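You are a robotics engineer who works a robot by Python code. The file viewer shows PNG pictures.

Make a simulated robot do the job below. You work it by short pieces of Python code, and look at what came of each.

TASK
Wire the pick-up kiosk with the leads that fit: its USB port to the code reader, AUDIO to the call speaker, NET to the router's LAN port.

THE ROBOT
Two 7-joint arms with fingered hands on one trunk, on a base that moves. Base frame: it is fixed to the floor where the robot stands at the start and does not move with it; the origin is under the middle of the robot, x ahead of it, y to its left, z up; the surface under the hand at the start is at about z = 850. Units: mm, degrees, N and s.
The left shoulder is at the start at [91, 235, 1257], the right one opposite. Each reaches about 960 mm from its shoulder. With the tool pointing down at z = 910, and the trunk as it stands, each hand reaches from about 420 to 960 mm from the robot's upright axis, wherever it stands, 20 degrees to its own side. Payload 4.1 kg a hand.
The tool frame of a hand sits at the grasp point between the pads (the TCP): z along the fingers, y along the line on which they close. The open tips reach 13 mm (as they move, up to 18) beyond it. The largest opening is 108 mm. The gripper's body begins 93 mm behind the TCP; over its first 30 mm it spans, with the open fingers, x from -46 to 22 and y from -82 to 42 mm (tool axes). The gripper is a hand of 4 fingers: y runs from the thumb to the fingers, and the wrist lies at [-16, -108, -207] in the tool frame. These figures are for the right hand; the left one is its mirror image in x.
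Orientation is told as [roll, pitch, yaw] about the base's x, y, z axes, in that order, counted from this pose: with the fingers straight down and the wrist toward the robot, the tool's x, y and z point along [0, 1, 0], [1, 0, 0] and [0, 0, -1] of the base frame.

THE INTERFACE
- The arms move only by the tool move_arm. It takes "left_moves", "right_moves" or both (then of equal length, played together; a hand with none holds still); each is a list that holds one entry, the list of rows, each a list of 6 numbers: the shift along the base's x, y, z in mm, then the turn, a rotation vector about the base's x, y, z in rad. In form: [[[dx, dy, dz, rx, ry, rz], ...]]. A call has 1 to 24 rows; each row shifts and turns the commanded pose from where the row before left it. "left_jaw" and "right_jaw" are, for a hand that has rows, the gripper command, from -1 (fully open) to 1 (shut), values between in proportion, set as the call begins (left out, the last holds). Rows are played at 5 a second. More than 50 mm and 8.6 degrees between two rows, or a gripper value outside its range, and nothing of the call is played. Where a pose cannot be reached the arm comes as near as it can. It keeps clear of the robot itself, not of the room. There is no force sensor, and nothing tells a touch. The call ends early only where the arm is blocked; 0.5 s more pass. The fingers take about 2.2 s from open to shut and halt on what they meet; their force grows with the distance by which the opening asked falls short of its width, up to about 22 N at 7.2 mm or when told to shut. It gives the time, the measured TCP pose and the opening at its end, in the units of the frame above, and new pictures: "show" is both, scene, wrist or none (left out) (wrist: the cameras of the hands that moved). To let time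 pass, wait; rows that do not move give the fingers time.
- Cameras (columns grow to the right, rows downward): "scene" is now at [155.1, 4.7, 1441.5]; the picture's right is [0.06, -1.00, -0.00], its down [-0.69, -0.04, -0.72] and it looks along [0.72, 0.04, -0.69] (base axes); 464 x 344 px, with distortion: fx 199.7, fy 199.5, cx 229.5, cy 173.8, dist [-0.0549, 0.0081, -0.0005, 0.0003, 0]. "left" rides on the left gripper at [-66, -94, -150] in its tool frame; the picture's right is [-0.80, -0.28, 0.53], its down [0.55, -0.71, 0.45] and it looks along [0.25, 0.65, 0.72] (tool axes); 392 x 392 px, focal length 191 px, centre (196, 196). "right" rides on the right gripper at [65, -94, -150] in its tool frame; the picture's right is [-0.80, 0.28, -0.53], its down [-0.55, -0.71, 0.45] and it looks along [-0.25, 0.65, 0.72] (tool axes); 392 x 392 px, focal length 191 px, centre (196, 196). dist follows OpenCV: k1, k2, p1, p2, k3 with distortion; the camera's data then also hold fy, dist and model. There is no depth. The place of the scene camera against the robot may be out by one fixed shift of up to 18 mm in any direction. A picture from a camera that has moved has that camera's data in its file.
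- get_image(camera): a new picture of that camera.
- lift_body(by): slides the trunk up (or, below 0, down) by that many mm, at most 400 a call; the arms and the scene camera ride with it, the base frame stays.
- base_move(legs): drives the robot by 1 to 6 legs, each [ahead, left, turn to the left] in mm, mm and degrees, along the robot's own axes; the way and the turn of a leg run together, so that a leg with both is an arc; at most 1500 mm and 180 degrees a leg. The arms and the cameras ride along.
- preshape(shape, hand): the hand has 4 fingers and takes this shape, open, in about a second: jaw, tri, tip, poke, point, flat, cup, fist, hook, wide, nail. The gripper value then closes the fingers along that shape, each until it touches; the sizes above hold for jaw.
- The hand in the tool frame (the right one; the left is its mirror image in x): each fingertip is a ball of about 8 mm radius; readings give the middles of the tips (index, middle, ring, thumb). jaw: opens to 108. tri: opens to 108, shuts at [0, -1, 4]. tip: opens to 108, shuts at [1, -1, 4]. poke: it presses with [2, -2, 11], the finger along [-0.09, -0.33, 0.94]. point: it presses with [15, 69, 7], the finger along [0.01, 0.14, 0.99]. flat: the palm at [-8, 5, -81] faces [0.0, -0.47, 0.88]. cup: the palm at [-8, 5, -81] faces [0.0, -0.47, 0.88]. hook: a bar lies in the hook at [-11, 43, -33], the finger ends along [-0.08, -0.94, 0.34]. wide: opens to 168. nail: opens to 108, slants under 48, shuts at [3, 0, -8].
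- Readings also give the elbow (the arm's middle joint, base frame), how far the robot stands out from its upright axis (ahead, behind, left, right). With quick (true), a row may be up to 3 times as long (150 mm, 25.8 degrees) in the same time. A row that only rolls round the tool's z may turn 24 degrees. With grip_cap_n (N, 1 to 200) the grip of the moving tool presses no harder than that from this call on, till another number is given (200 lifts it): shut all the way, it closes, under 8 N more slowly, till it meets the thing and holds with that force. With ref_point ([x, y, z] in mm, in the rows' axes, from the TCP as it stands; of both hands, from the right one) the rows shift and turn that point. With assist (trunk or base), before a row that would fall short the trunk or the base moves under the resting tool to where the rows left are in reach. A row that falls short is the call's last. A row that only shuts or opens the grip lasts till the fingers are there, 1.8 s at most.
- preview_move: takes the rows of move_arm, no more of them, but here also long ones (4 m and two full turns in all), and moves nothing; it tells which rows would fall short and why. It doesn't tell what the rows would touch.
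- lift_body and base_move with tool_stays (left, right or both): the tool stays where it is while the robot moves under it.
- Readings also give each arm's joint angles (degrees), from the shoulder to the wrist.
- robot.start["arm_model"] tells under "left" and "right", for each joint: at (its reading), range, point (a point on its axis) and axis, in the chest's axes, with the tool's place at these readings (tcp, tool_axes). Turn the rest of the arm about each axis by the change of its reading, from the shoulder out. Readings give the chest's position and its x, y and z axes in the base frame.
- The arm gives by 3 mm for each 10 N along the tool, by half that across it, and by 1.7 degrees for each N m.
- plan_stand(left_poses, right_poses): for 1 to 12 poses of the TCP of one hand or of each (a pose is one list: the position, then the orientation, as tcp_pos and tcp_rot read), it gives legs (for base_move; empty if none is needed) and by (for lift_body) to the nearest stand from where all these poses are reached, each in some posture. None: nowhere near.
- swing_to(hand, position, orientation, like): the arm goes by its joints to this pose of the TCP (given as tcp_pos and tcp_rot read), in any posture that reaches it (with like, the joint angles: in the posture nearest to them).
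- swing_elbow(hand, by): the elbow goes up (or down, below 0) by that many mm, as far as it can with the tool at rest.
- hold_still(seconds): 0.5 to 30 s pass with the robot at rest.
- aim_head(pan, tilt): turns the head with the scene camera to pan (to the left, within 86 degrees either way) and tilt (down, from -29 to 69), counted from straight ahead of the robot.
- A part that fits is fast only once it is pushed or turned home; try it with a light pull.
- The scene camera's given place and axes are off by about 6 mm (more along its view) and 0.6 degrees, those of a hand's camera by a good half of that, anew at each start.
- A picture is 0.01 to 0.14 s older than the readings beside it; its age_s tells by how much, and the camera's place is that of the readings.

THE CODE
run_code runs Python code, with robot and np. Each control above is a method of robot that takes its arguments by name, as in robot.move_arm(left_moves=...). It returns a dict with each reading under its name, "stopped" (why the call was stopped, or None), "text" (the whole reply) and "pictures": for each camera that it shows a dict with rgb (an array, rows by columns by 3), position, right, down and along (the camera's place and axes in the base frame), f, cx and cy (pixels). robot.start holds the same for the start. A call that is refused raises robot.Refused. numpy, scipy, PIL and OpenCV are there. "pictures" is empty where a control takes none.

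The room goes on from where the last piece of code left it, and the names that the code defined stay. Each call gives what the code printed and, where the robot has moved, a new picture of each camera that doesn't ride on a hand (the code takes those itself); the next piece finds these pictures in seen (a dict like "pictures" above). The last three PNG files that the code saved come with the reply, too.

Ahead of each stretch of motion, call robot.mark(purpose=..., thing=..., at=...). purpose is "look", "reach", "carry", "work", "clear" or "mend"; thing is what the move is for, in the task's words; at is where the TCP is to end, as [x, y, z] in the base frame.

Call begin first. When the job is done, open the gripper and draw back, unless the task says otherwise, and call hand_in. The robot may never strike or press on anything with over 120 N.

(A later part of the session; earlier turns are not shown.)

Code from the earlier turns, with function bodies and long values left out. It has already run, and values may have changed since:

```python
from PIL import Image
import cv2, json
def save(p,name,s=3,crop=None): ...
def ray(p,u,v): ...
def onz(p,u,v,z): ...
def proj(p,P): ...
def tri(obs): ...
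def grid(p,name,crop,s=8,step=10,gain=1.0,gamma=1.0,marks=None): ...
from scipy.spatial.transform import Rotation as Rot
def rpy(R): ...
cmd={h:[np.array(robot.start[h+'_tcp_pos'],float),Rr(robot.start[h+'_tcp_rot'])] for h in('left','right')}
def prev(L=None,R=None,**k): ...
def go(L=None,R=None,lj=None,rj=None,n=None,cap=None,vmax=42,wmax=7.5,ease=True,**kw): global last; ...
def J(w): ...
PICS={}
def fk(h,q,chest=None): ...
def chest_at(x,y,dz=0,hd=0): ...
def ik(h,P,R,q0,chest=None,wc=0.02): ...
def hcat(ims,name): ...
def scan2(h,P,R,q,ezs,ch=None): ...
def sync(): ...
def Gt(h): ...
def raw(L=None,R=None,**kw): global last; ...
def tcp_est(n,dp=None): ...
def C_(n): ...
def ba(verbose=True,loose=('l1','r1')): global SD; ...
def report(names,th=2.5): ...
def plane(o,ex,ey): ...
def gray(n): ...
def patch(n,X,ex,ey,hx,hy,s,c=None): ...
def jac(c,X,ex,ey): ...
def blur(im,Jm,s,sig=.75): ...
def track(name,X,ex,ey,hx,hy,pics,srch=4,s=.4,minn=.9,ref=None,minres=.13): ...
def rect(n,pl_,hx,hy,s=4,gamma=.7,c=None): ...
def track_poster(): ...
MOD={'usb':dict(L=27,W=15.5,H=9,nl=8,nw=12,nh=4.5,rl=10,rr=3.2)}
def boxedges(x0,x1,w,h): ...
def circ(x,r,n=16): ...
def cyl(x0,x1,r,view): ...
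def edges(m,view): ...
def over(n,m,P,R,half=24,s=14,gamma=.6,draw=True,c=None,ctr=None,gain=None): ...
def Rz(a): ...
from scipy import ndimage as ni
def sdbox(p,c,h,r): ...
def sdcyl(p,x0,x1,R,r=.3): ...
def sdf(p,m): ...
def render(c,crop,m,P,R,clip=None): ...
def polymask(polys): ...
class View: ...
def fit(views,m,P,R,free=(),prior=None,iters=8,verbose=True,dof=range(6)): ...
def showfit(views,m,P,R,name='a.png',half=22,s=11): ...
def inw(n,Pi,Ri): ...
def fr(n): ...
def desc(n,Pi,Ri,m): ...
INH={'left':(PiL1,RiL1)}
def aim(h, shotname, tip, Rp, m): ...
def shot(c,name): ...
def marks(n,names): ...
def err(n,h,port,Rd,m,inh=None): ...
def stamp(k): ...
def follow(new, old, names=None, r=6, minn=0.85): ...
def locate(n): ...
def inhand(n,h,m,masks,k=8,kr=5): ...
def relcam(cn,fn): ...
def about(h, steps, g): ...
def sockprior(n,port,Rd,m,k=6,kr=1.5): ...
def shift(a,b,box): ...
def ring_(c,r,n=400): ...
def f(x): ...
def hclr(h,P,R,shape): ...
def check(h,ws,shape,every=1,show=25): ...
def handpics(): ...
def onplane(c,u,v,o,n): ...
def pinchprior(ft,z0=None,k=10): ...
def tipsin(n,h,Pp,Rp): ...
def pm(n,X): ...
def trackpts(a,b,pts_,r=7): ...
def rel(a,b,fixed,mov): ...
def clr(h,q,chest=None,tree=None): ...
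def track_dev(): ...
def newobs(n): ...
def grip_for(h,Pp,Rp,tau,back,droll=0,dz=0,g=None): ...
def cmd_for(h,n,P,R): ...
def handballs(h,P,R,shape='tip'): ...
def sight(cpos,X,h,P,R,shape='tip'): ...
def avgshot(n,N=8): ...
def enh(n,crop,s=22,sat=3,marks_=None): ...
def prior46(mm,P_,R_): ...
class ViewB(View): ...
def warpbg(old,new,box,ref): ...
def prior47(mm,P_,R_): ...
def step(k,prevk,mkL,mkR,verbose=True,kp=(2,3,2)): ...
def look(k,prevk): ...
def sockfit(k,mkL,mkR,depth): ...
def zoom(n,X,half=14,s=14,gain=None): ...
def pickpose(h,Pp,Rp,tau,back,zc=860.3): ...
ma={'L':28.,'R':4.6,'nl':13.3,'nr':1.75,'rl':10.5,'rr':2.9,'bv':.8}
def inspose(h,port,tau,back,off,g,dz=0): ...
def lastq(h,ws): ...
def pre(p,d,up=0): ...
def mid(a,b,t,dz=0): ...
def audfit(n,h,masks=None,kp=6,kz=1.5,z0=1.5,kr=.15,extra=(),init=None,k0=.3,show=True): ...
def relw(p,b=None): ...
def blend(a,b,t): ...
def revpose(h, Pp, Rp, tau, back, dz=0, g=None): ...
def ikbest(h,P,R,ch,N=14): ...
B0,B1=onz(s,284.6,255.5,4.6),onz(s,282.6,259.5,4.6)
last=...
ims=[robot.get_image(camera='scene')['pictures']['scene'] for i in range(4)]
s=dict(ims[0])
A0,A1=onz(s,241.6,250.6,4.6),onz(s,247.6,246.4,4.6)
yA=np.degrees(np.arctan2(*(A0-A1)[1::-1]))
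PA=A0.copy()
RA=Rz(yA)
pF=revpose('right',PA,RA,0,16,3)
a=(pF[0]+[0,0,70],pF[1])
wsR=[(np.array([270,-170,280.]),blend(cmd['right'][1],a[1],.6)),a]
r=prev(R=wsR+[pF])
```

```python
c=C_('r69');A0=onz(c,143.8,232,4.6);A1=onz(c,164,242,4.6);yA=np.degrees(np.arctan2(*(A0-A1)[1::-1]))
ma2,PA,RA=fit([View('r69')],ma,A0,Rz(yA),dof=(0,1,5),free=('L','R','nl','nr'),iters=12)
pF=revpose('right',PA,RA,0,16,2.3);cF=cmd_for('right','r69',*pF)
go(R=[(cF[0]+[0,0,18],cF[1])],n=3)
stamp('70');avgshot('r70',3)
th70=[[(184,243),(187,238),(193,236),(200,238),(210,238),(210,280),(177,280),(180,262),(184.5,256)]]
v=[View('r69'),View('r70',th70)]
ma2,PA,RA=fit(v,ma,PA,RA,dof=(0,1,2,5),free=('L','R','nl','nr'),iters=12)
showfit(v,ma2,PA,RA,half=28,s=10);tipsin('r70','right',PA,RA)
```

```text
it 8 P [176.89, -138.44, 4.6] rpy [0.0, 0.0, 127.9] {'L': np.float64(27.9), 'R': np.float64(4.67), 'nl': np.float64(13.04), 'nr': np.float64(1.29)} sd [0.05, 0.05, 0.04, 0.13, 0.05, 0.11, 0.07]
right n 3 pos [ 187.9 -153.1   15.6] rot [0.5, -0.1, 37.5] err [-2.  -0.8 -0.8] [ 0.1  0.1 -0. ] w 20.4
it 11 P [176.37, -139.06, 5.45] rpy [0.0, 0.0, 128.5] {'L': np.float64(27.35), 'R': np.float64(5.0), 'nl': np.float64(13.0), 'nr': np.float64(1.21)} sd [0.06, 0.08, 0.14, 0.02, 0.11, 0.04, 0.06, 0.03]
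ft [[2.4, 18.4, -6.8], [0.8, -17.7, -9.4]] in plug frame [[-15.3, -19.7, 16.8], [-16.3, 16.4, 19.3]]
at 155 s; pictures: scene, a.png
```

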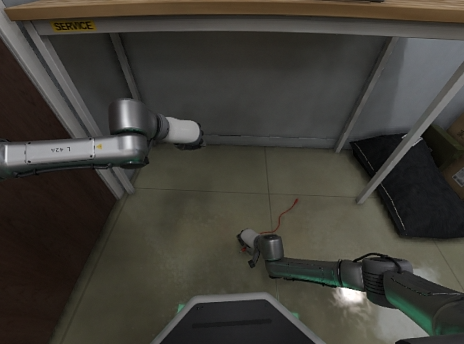

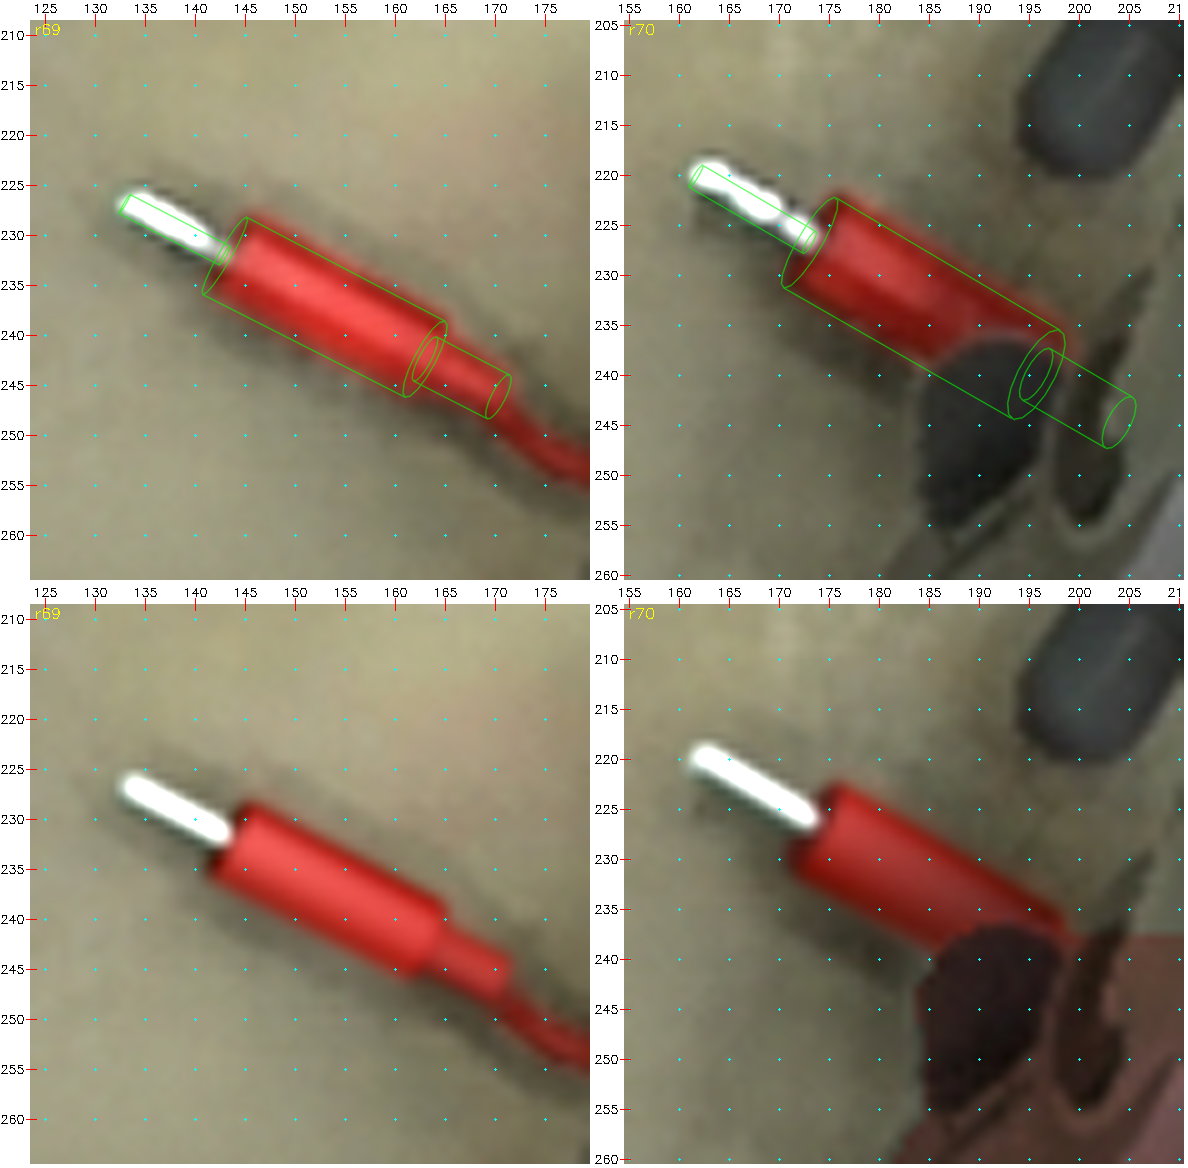

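```python
ma={'L':27.6,'R':4.85,'nl':13.1,'nr':1.75,'rl':10.3,'rr':2.9,'bv':.8};MOD['aud']=ma
d=RA@np.array([-4.2,1.4,-16.5]);rv=RA@np.array([0,-1.5,.6])
raw(R=about('right',[(d*[.8,.8,.5],rv*.7),(d*[.2,.2,.35],rv*.3),(d*[0,0,.15],rv*0)],Gt('right')))
stamp('71');avgshot('r71',3);tipsin('r71','right',PA,RA)
th71=[[(184,243),(187,238),(193,236),(200,238),(205,228),(215,228),(215,280),(177,280),(180,262),(184.5,256)]]
_,P_1,R_1=fit([View('r71',th71)],ma,PA,RA,dof=(0,1,5));print('apparent shift',RA.T@(P_1-PA))
Image.fromarray(over('r71',ma,PA,RA,30,13)).save('a.png')
```

```text
right pos [ 190.8 -156.5    0.3] rot [1.8, -0.3, 38.0] err [-0.5 -0.2  0.5] [ 0.1 -0.2 -0.1] w 20.6 [[2.4, 18.0, -8.2], [0.8, -17.7, -9.4]]
ft [[2.4, 18.0, -8.2], [0.8, -17.7, -9.4]] in plug frame [[-20.6, -18.5, 3.1], [-22.0, 17.3, 4.0]]
it 4 P [176.83, -139.14, 5.45] rpy [0.0, 0.0, 127.4] {} sd [0.03, 0.05, 0.04]
apparent shift [-0.4 -0.3  0. ]
at 156 s; pictures: scene, a.png
```

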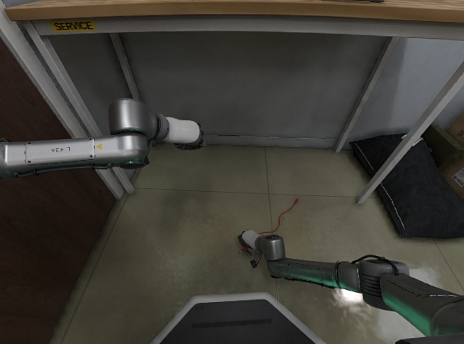

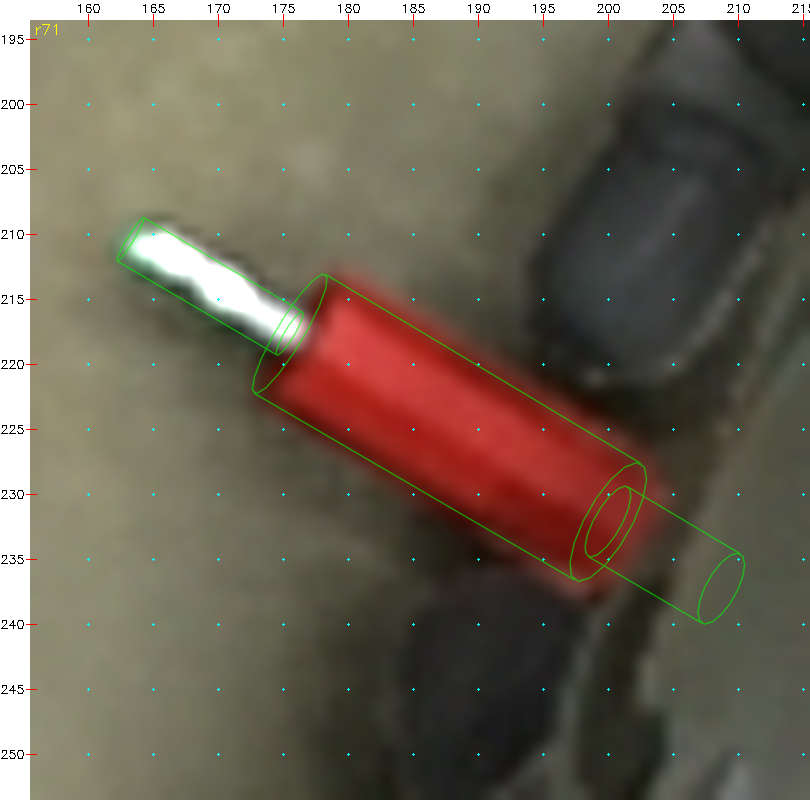

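```python
raw(R=[list(RA@np.array([1.2,.3,-2.]))])
stamp('72');avgshot('r72',3);tipsin('r72','right',PA,RA)
sh=shift('r71','r72',(160,205,190,232));print(sh)
c=C_('r71');X=PA+RA[:,0]*0
for d in(RA[:,0]*1.2,[0,0,-2.]): print((proj(c,X-np.array(d))-proj(c,X)).round(2))
```

```text
right pos [ 191.1 -155.5   -0.1] rot [1.8, -0.5, 38.0] err [0.8 0.1 2.1] [ 0.2 -0.3 -0.1] w 20.5 [[1.7, 17.1, -8.1], [0.8, -17.7, -9.4]]
ft [[1.7, 17.1, -8.1], [0.8, -17.7, -9.4]] in plug frame [[-20.5, -18.2, 2.6], [-21.2, 16.7, 3.5]]
(np.float64(0.9), np.float64(0.9), 0.97)
[[1.1 0.7]]
[[ 0.9 -0.8]]
at 157 s; pictures: scene
```

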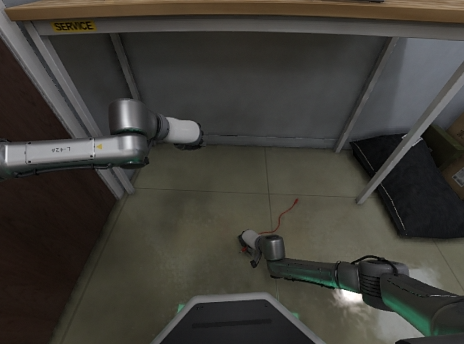

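```python
raw(R=[[0,0,0]],right_jaw=1,grip_cap_n=5)
stamp('73');avgshot('r73',3)
raw(R=[[0,0,8],[0,0,8],[0,0,8]])
stamp('74');avgshot('r74',3)
P,R=tcp_est('r72');INH['right']=(R.T@(PA-P),R.T@RA)
hcat([over(n,ma,*inw(n,*INH['right']),30,13) for n in('r73','r74')],'a.png')
```

```text
right pos [ 191.1 -155.8   -0.2] rot [1.8, -0.6, 38.0] err [ 0.8 -0.2  2. ] [ 0.2 -0.4 -0.1] w 11.4 [[2.6, 14.9, -6.8], [1.0, -13.2, -9.1]]
right pos [ 189.6 -157.4   22.1] rot [1.7, -0.1, 38.0] err [-0.7 -1.8  0.3] [-0.1 -0.1 -0.1] w 6.5 [[3.6, 12.3, -8.3], [2.0, -9.9, -9.0]]
at 159 s; pictures: scene, a.png
```

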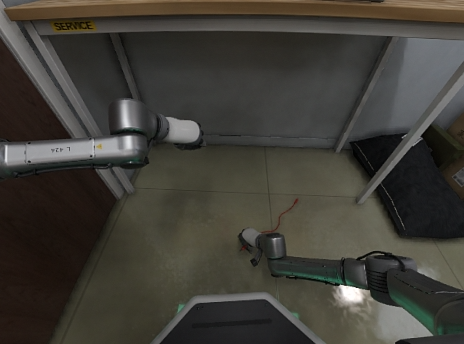

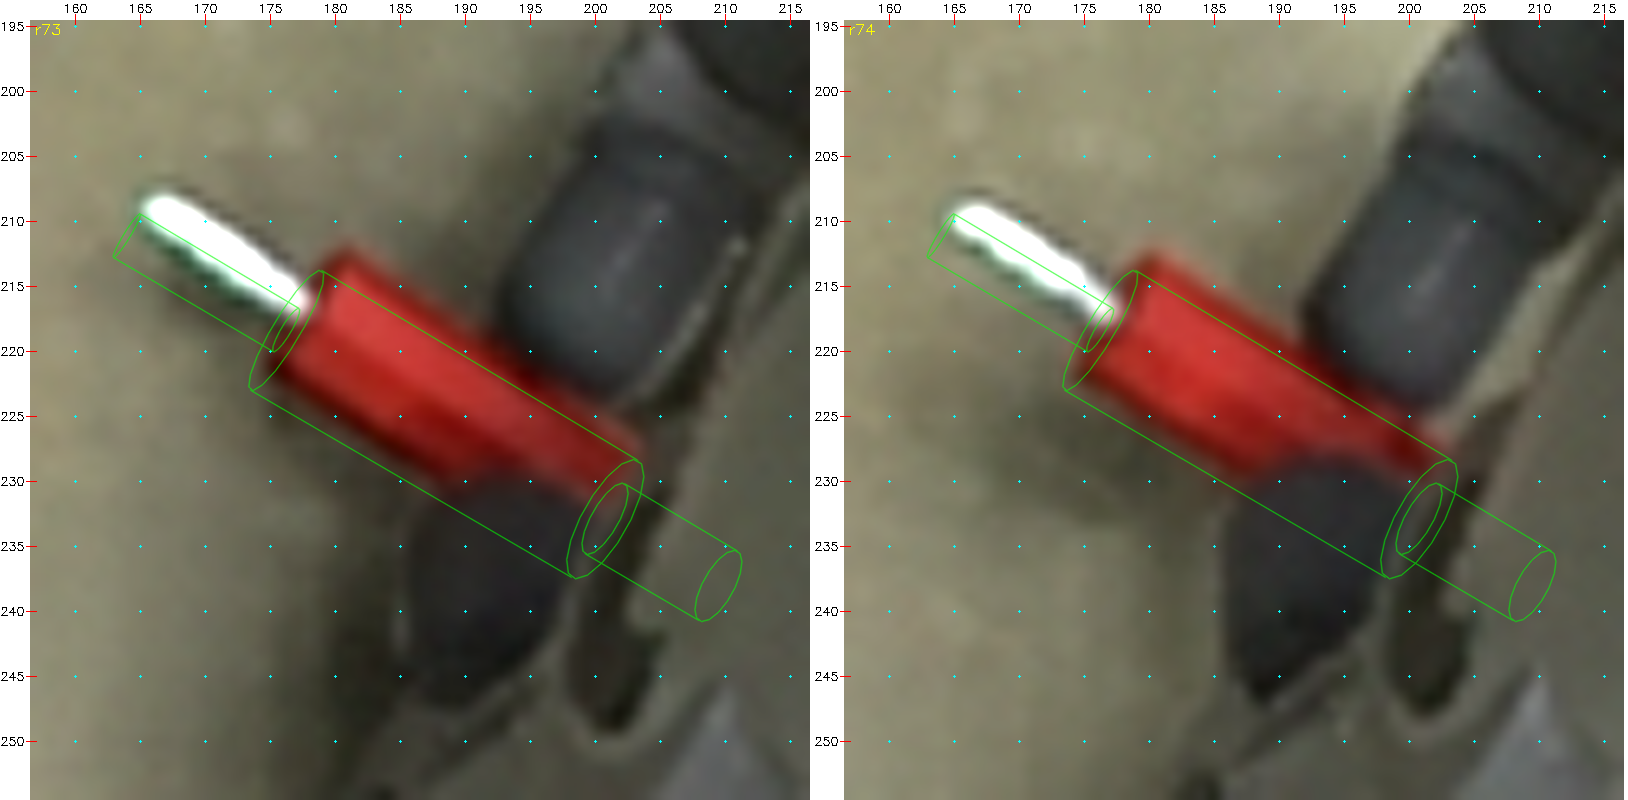

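```python
thRv=[[(185.5,234),(188,229.5),(194,227),(200,229),(203,226),(206,220),(225,220),(225,270),(184,270)],[(191,217),(196,205),(215,205),(215,220),(203,226),(198,224.5),(194,221)]]
def revfit(n,show=True):
    P0,R0_=INH['right'];ft=np.array(last['right_fingertips'])[[0,3]]
    pri=lambda mm,P,R:np.r_[(((ft-P)@R)[:,1].mean())*4,(P-P0)*.5,Rot.from_matrix(R0_.T@R).as_rotvec()*57*.3]
    v=[View(n,thRv,fr(n),rgb=PICS[n].get('rgbf'))]
    _,P,R=fit(v,ma,P0,R0_,prior=pri,iters=12,dof=(0,1,2,4,5),verbose=False)
    print(n,'front',P.round(2).tolist(),'axis',R[:,0].round(3).tolist(),'tips',((ft-P)@R).round(1).tolist())
    if show:showfit(v,ma,P,R,half=26,s=11)
    return P,R
INH['right']=revfit('r74')
raw(R=[[1,-1,8],[2,-2,10],[3,-3,14],[3,-3,16],[3,-3,16],[3,-3,16],[3,-3,16],[2,-2,12]])
stamp('75');avgshot('r75',3)
print(shift('r74','r75',(172,210,192,232)),shift('r74','r75',(161,204,177,220)))
revfit('r75')
hcat([grid(PICS[n],None,(155,195,215,255),11,5,gain=2.2) for n in('r74','r75')],'b.png')
```

```text
r74 front [20.69, 1.91, -2.01] axis [0.988, 0.056, 0.141] tips [[-17.2, -11.3, 3.9], [-20.1, 10.8, 4.1]]
right pos [ 209.1 -176.1  129.7] rot [1.7, -0.1, 38.0] err [-1.2 -0.5 -0.1] [-0.1 -0.1 -0.1] w 6.5 [[3.6, 12.3, -8.3], [2.0, -9.9, -9.0]]
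(np.float64(-0.7), np.float64(-0.9), 0.72) (np.float64(-0.4), np.float64(-0.9), 0.92)
r75 front [21.03, 2.18, -2.2] axis [0.99, 0.055, 0.126] tips [[-17.5, -11.1, 4.0], [-20.4, 11.0, 4.2]]
at 161 s; pictures: scene, a.png, b.png
```

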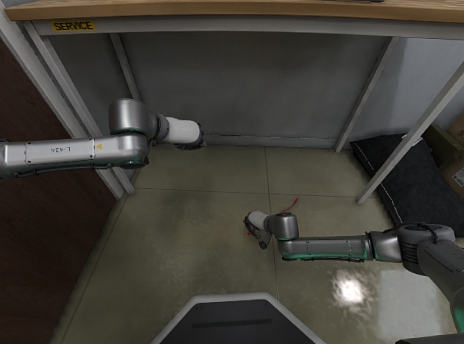

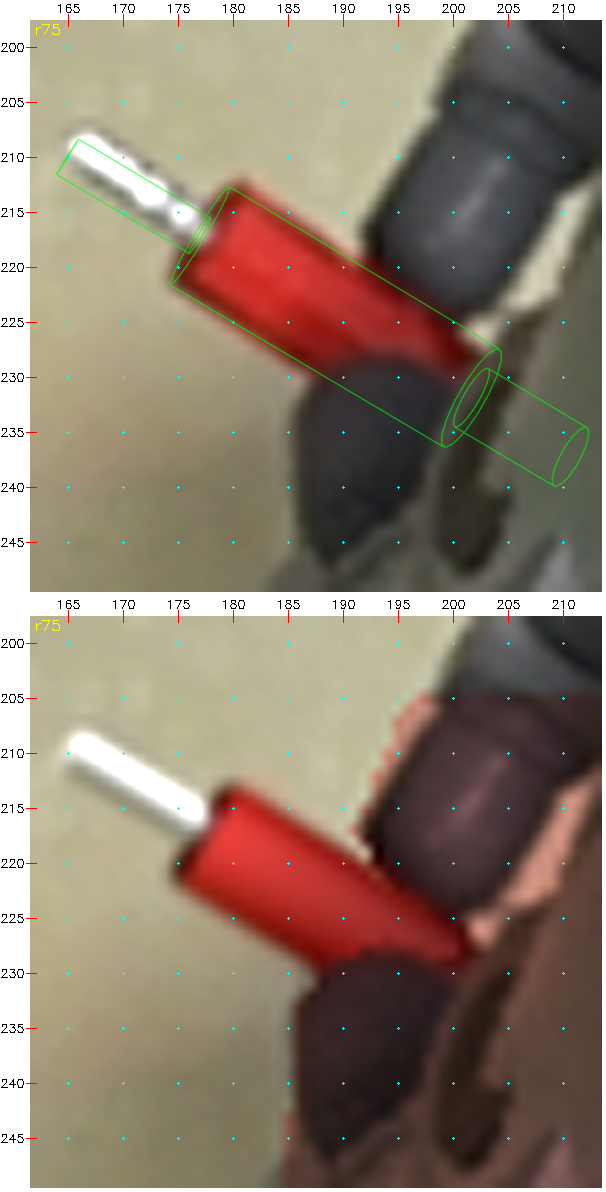

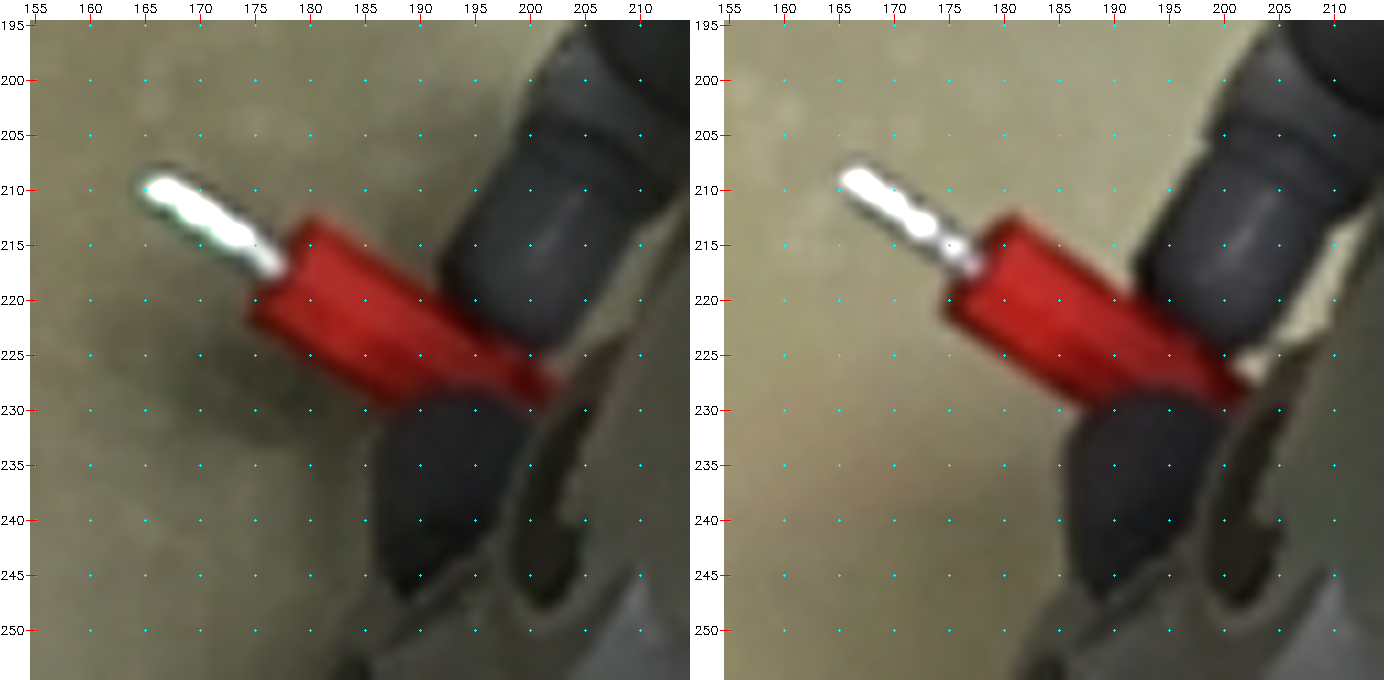

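```python
def frame_from(a,zhint):
    a=np.array(a,float);a/=np.linalg.norm(a);z=np.array(zhint,float);z-=a*(z@a);z/=np.linalg.norm(z);return np.c_[a,np.cross(z,a),z]
qL=np.array(last['left_joint angles']);qR=np.array(last['right_joint angles'])
topR=(np.array([270,-85,570.]),cmd['right'][1])
print(lastq('right',[topR]).round());scan2('right',*topR,lastq('right',[topR]),[600,700,800])
for hd in(-35,-55,-75,-95):
    RB=frame_from([0,0,-1],-Rz(hd)[:,0]);PB=np.array([300,-120,150.])
    p=grip_for('left',PB,RB,35,19);pp=pre(p,90)
    q=lastq('left',[pp,p]);print(hd,rpy(p[1]).round(),q.round(),ik('left',*p,q)[1:],fk('left',q)[2][3].round(),fk('left',q)[2][5].round())
```

```text
[ 83.  52. -76. 126.  58. -64.  66.]
right [270. -85. 570.] [ 130. -456.  600.] e0 m19 c312/255 | [ 140. -499.  700.] e0 m18 c281/255 | [ 135. -506.  800.] e0 m18 c239/255
-35 [-55.   0.  55.] [  9.  -5. -42.  61. -68. -45. 158.] (np.float64(0.009439015457511185), np.float64(13.968151484174342)) [-170.   87.  359.] [  89. -104.  276.]
-55 [-55.   0.  35.] [  6.  -3. -33.  66. -57. -20. 132.] (np.float64(0.005598280123732559), np.float64(20.12923501694417)) [-186.  104.  354.] [107. -33. 276.]
-75 [-55.   0.  15.] [ 13.   8. -44.  71.  -8. -14.  93.] (np.float64(0.0006872364379823175), np.float64(31.238299176109116)) [-143.  173.  364.] [148.  28. 276.]
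-95 [-55.   0.  -5.] [ 28.  20. -59.  74.  56. -11.  46.] (np.float64(5.807573467455776e-05), np.float64(43.81561923916715)) [-54. 242. 416.] [208.  71. 276.]
at 161 s; pictures: none, as the robot has not moved
```

```python
last=robot.preshape(shape='tip',hand='left')
RB=frame_from([0,0,-1],-Rz(-98)[:,0]);PB=np.array([300,-120,140.])
p=grip_for('left',PB,RB,35,19);pp=pre(p,105)
wsL=[(np.array([320,40,360.]),blend(cmd['left'][1],pp[1],.55)),pp]
wsR=[(np.array([270,-205,330.]),cmd['right'][1]),topR]
r=prev(L=wsL,R=wsR,vmax=28,wmax=6.5)
assert 'every row is in reach' in r['text']
robot.mark(purpose='mend',thing='audio lead, free plug',at=p[0].round().tolist())
go(L=wsL,R=wsR,vmax=28,wmax=6.5,lj=J(30))
print(last['left_joint angles'],last['left_elbow'])
stamp('76');PICS['s76']=robot.get_image(camera='scene')['pictures']['scene']
revfit('r76',False)
save(PICS['s76'],'a.png',3)
hcat([cv2.resize(PICS['l76']['rgb'],None,fx=2.2,fy=2.2,interpolation=cv2.INTER_CUBIC),cv2.resize(PICS['r76']['rgb'],None,fx=2.2,fy=2.2,interpolation=cv2.INTER_CUBIC)],'b.png')
```

```text
19 every row is in reach
left fingertips at the last pose, as now bent (base frame): [[371.0, -43.0, 218.0], [316.0, 17.0, 244.0], [315.0, 35.0, 234.0], [256.0, -22.0, 213.0]]
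right fingertips at the last pose, as now bent (base frame): [[277.0, -76.0, 577.0], [274.0, -97.0, 630.0], [283.0, -112.0, 637.0], [260.0, -90.0, 578.0]]
left n 19 pos [313.8 -31.7 220.1] rot [-55.1, 0.0, -7.9] err [ 1.4  0.  -0.9] [-0.1  0.   0.1] w 29.0
right n 19 pos [269.5 -85.7 570.4] rot [1.7, -0.1, 38.0] err [-0.5 -0.7  0.4] [-0.1 -0.1 -0.1] w 5.0
[35.7, 36.3, -65.1, 83.8, 81.9, -10.3, 33.0] [-22.2, 333.8, 483.4]
r76 front [21.83, 0.33, -6.59] axis [0.994, -0.025, -0.105] tips [[-19.1, -10.6, 2.6], [-19.0, 9.5, 4.4]]
at 167 s; pictures: scene, a.png, b.png
```

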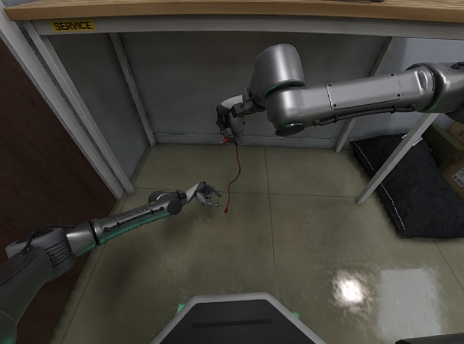

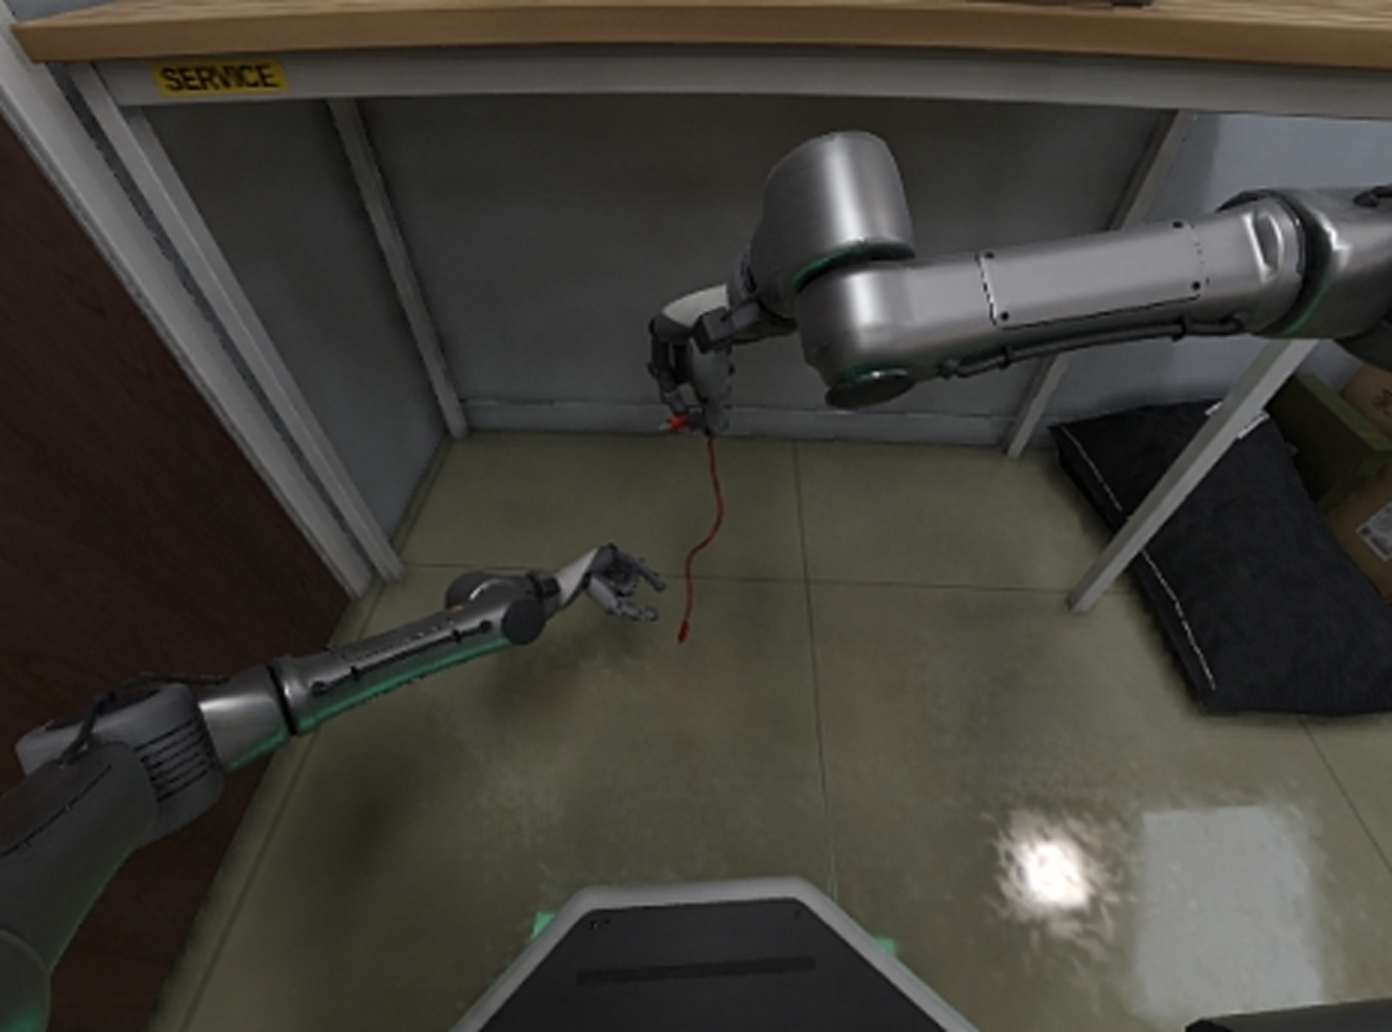

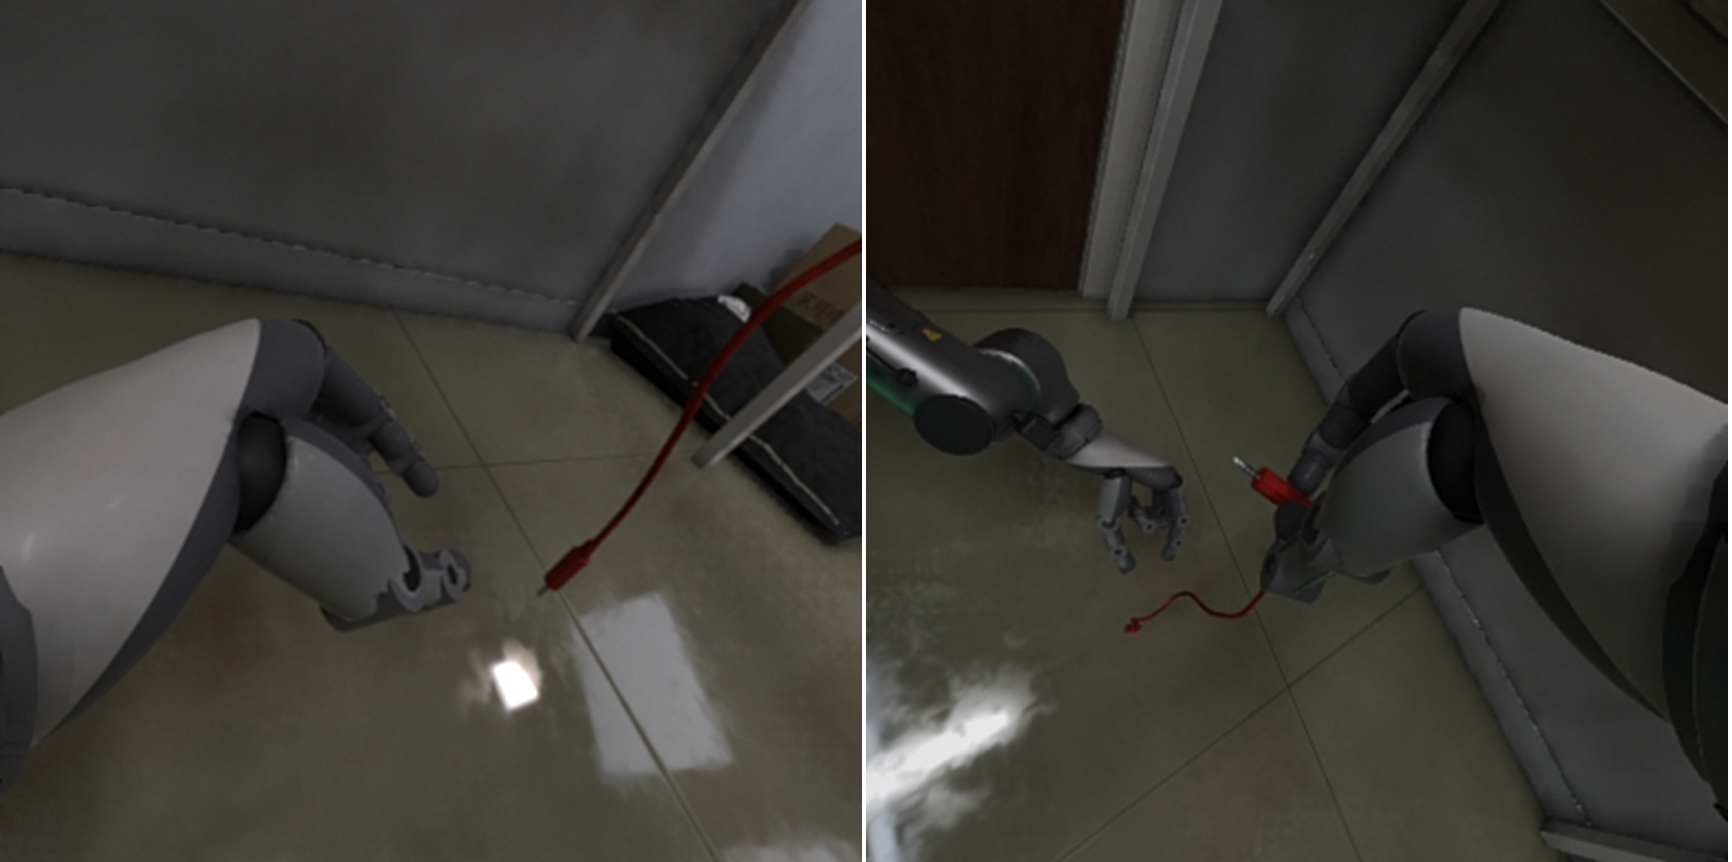

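```python
stamp('77');stamp('78')
for a_,b_ in(('76','77'),('77','78')):
    print(shift('l'+a_,'l'+b_,(244,244,272,272)),shift('r'+a_,'r'+b_,(114,278,128,292)),shift('r'+a_,'r'+b_,(172,210,192,232)))
hcat([grid(PICS['l78'],None,(235,235,280,280),10,5,gain=2.2),grid(PICS['r78'],None,(108,268,140,300),14,5,gain=2.2)],'a.png')
hcat([grid(PICS[n],None,(160,195,215,255),9,5,gain=2.2) for n in('r75','r76','r78')],'b.png')
```

```text
(np.float64(3.0), np.float64(3.0), -0.03) (np.float64(-0.9), np.float64(2.0), 0.47) (np.float64(0.0), np.float64(0.1), 0.97)
(np.float64(-0.5), np.float64(-0.5), 0.1) (np.float64(-3.0), np.float64(3.0), 0.54) (np.float64(0.0), np.float64(0.0), 0.99)
at 171 s; pictures: a.png, b.png
```

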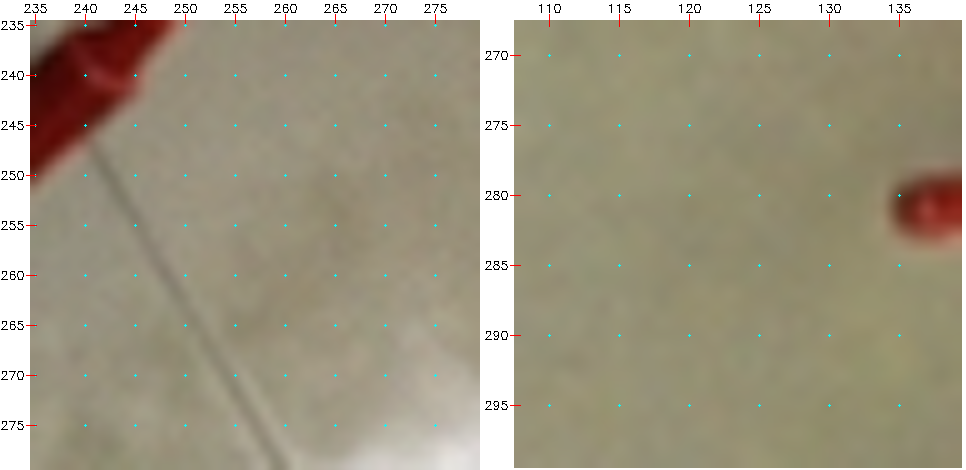

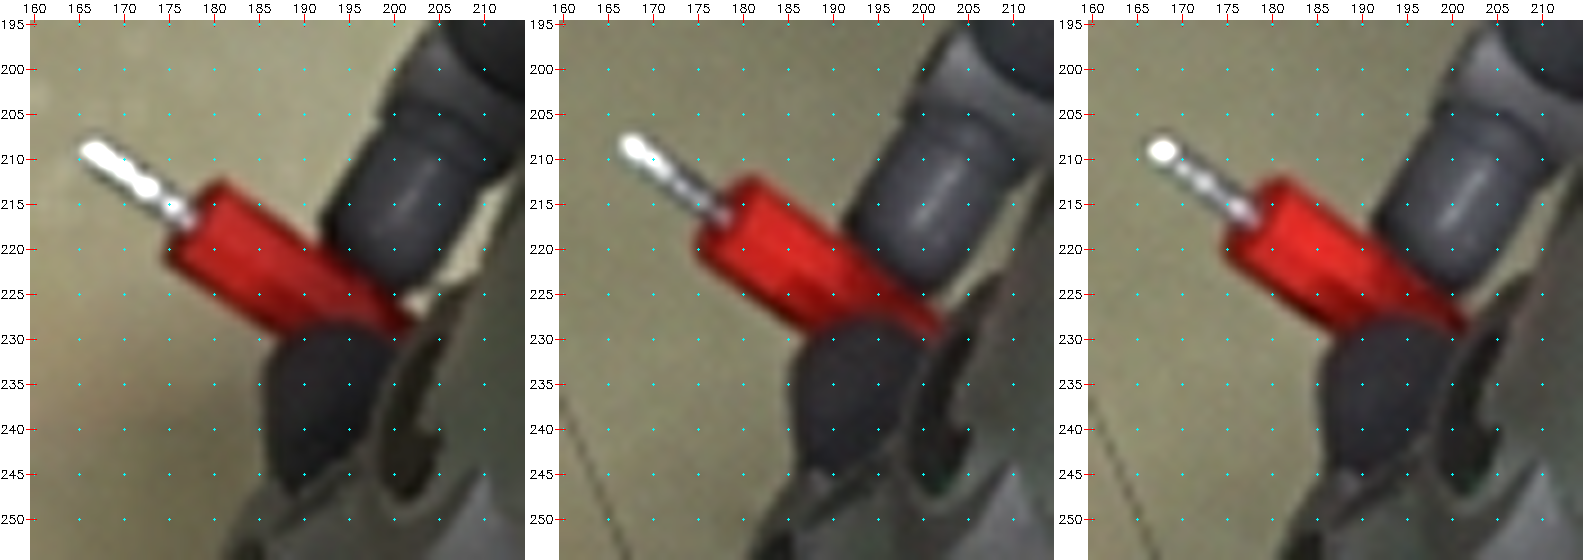

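```python
def redtip(p,box=(205,190,330,310)):
    x0,y0,x1,y1=box;w=p['rgb'][y0:y1,x0:x1].astype(float);r=(w[...,0]>1.9*w[...,1])&(w[...,0]>35)
    r=ni.binary_opening(r,np.ones((5,5)));yy,xx=np.nonzero(r)
    return (round(x0+xx.mean(),1),round(y0+yy.mean(),1)) if len(xx) else None
def trackB(N=8):
    out=[]
    for i in range(N):
        out.append(redtip(robot.get_image(camera='left')['pictures']['left']))
    return out
print([redtip(PICS[n]) for n in('l76','l77','l78')])
last=robot.hold_still(seconds=6)
print(trackB(8),last['right_width'])
stamp('79');print(shift('r78','r79',(172,210,192,232)))
```

```text
[(np.float64(256.8), np.float64(259.3)), (np.float64(238.9), np.float64(262.9)), (np.float64(241.4), np.float64(239.9))]
[(np.float64(252.1), np.float64(225.1)), (np.float64(256.0), np.float64(225.0)), None, None, None, (np.float64(261.0), np.float64(242.0)), (np.float64(262.0), np.float64(244.0)), (np.float64(258.4), np.float64(247.4))] 4.5
(np.float64(0.1), np.float64(-0.1), 0.95)
at 182 s; pictures: scene
```

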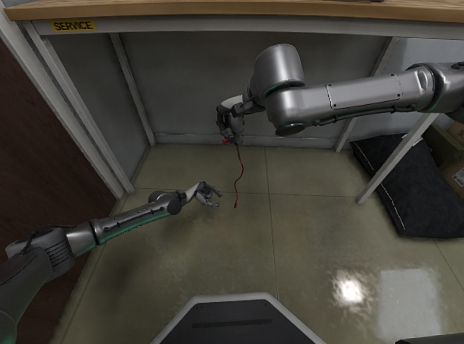

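```python
hcat([grid(PICS[n],None,(205,205,285,285),5,10,gain=2.2) for n in('l76','l77','l78','l79')],'a.png')
hcat([grid(PICS[n],None,(105,260,175,310),6,10,gain=2.2) for n in('r76','r77','r78','r79')],'b.png')
for uvf,uvr,n in(((250.5,264.5),(263,252),'l76'),):
    c=C_(n);o,d1=ray(c,*uvf);o,d2=ray(c,*uvr);print(o,d1,d2)
print(tri([(C_('l76'),245.5,269.5),(C_('r76'),118,286)]))
print(tri([(C_('l76'),245.5,269.5),(PICS['s76'],226,215)]))
```

```text
[234.   63.6 359.4] [ 0.2 -0.7 -0.7] [ 0.2 -0.7 -0.6]
(array([274.4, -93.9, 188.1]), [3.3, 3.3])
(array([269.7, -83.4, 194.7]), [6.7, 6.7])
at 182 s; pictures: a.png, b.png
```

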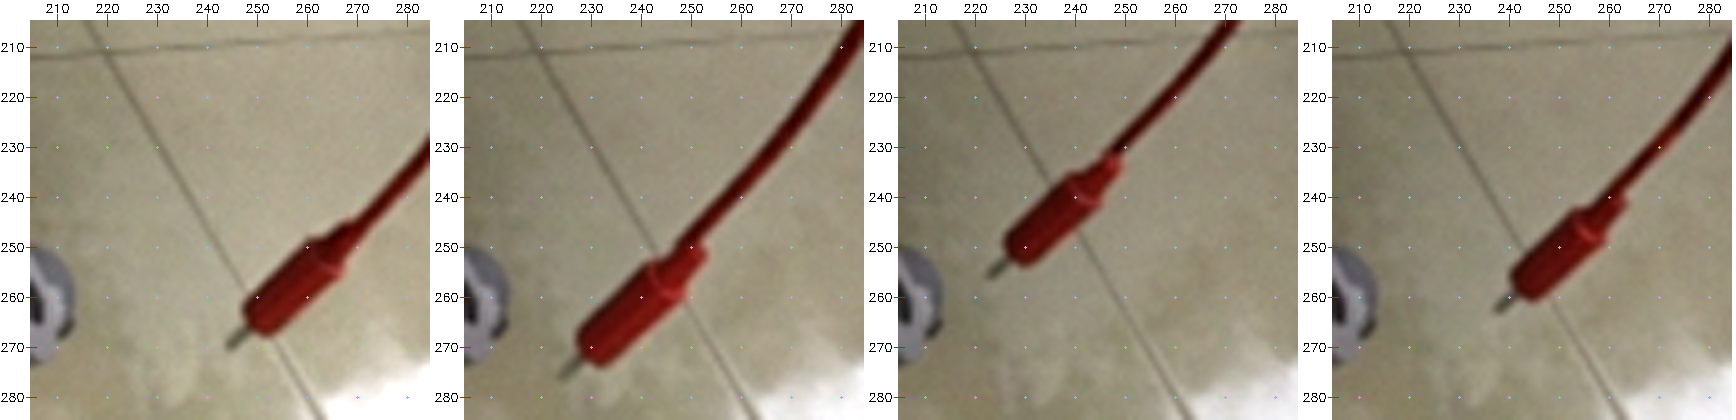

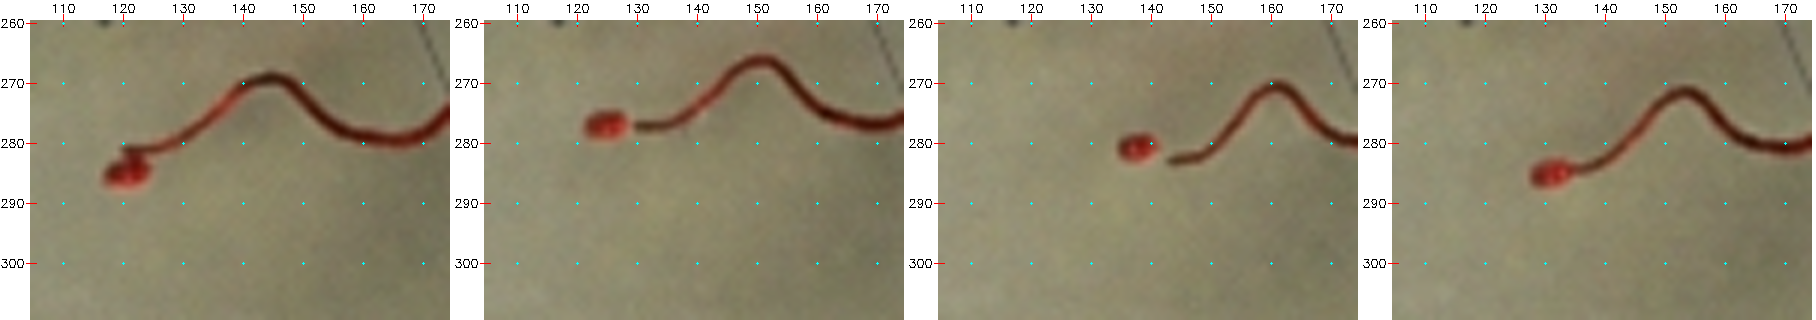

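```python
last=robot.lift_body(by=-186);print(last['stopped'],last['chest position'],last['left_tcp_pos'],last['right_tcp_pos'],last['right_width'])
for h in cmd: cmd[h][0]=cmd[h][0]+[0,0,-186]
stamp('80');stamp('81')
hcat([grid(PICS[n],None,(195,195,295,295),5,10,gain=2.2) for n in('l80','l81')]+[grid(PICS['r81'],None,(105,190,215,310),4,10,gain=2.2)],'a.png')
print([redtip(PICS[n]) for n in('l80','l81')],shift('r79','r81',(172,210,192,232)))
```

```text
None [-305.0, -106.5, 546.3] [313.4, -30.8, 34.4] [268.6, -87.1, 384.0] 5.2
[(np.float64(260.3), np.float64(229.0)), (np.float64(262.7), np.float64(225.4))] (np.float64(0.0), np.float64(0.1), 0.95)
at 188 s; pictures: scene, a.png
```

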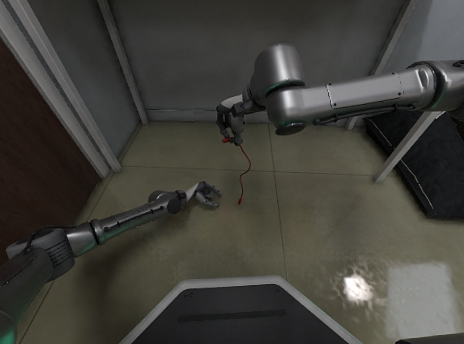

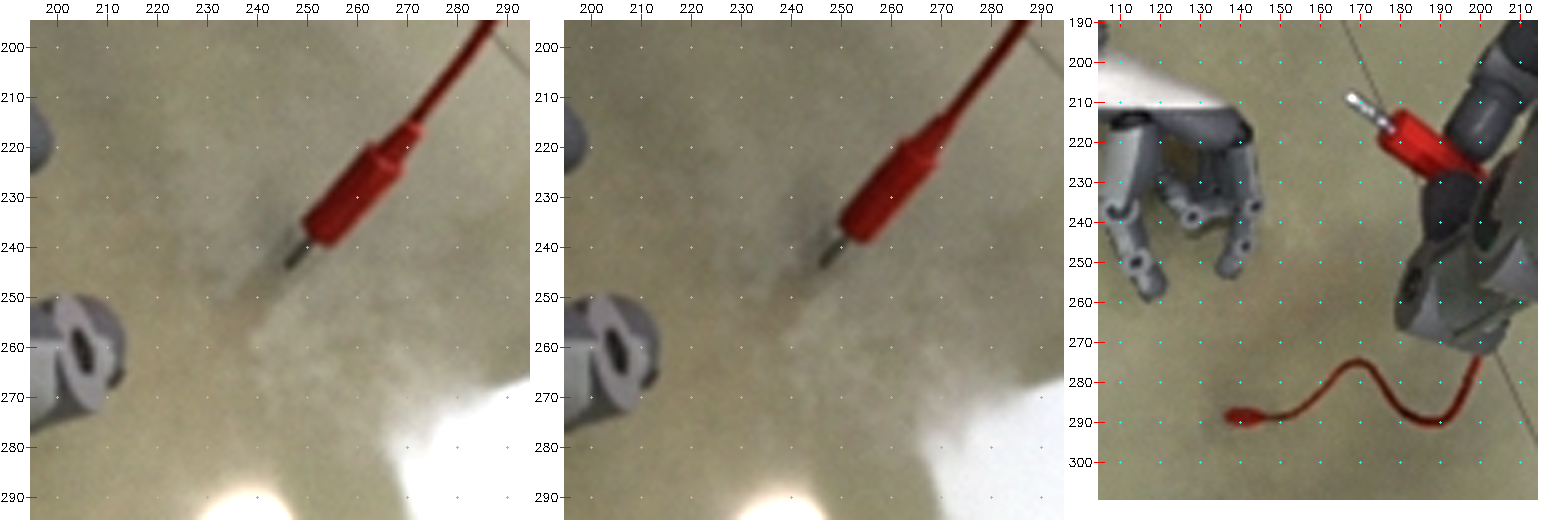

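```python
print(trackB(5))
stamp('82');avgshot('l82',3);avgshot('r82',3);print(redtip(PICS['l82']))
tipB=onz(C_('l82'),245.6,244,1.);rear=tri([(C_('l82'),265.3,221),(C_('r82'),141.5,288.8)]);print(tipB,rear)
a=tipB-rear[0];a/=np.linalg.norm(a);RB=frame_from(a,-Rz(-98)[:,0]);PB=tipB-a*13.1
v=[View('l82',[],rgb=PICS['l82']['rgbf']),View('r82',[],rgb=PICS['r82']['rgbf'],w=.6)]
_,PB,RB=fit(v,ma,PB,RB,dof=(0,1,2,4,5),iters=14,prior=lambda mm,P,R:[((P+R[:,0]*13.1)[2]-.8)*3])
print(PB,RB[:,0],PB+RB[:,0]*13.1)
showfit(v,ma,PB,RB,half=22,s=11)
```

```text
[(np.float64(265.0), np.float64(223.5)), (np.float64(261.2), np.float64(228.0)), (np.float64(260.8), np.float64(228.4)), (np.float64(260.3), np.float64(228.9)), (np.float64(265.4), np.float64(222.9))]
(np.float64(265.4), np.float64(223.4))
[ 307.4 -118.1    1. ] (array([ 309.4, -126.6,   40.6]), [2.6, 2.6])
it 4 P [308.89, -122.62, 13.02] rpy [34.8, 77.1, 116.7] {} sd [0.15, 0.16, 0.24, 0.15, 0.1]
[ 308.9 -122.6   13. ] [-0.1  0.2 -1. ] [ 307.6 -120.     0.2]
at 188 s; pictures: a.png
```

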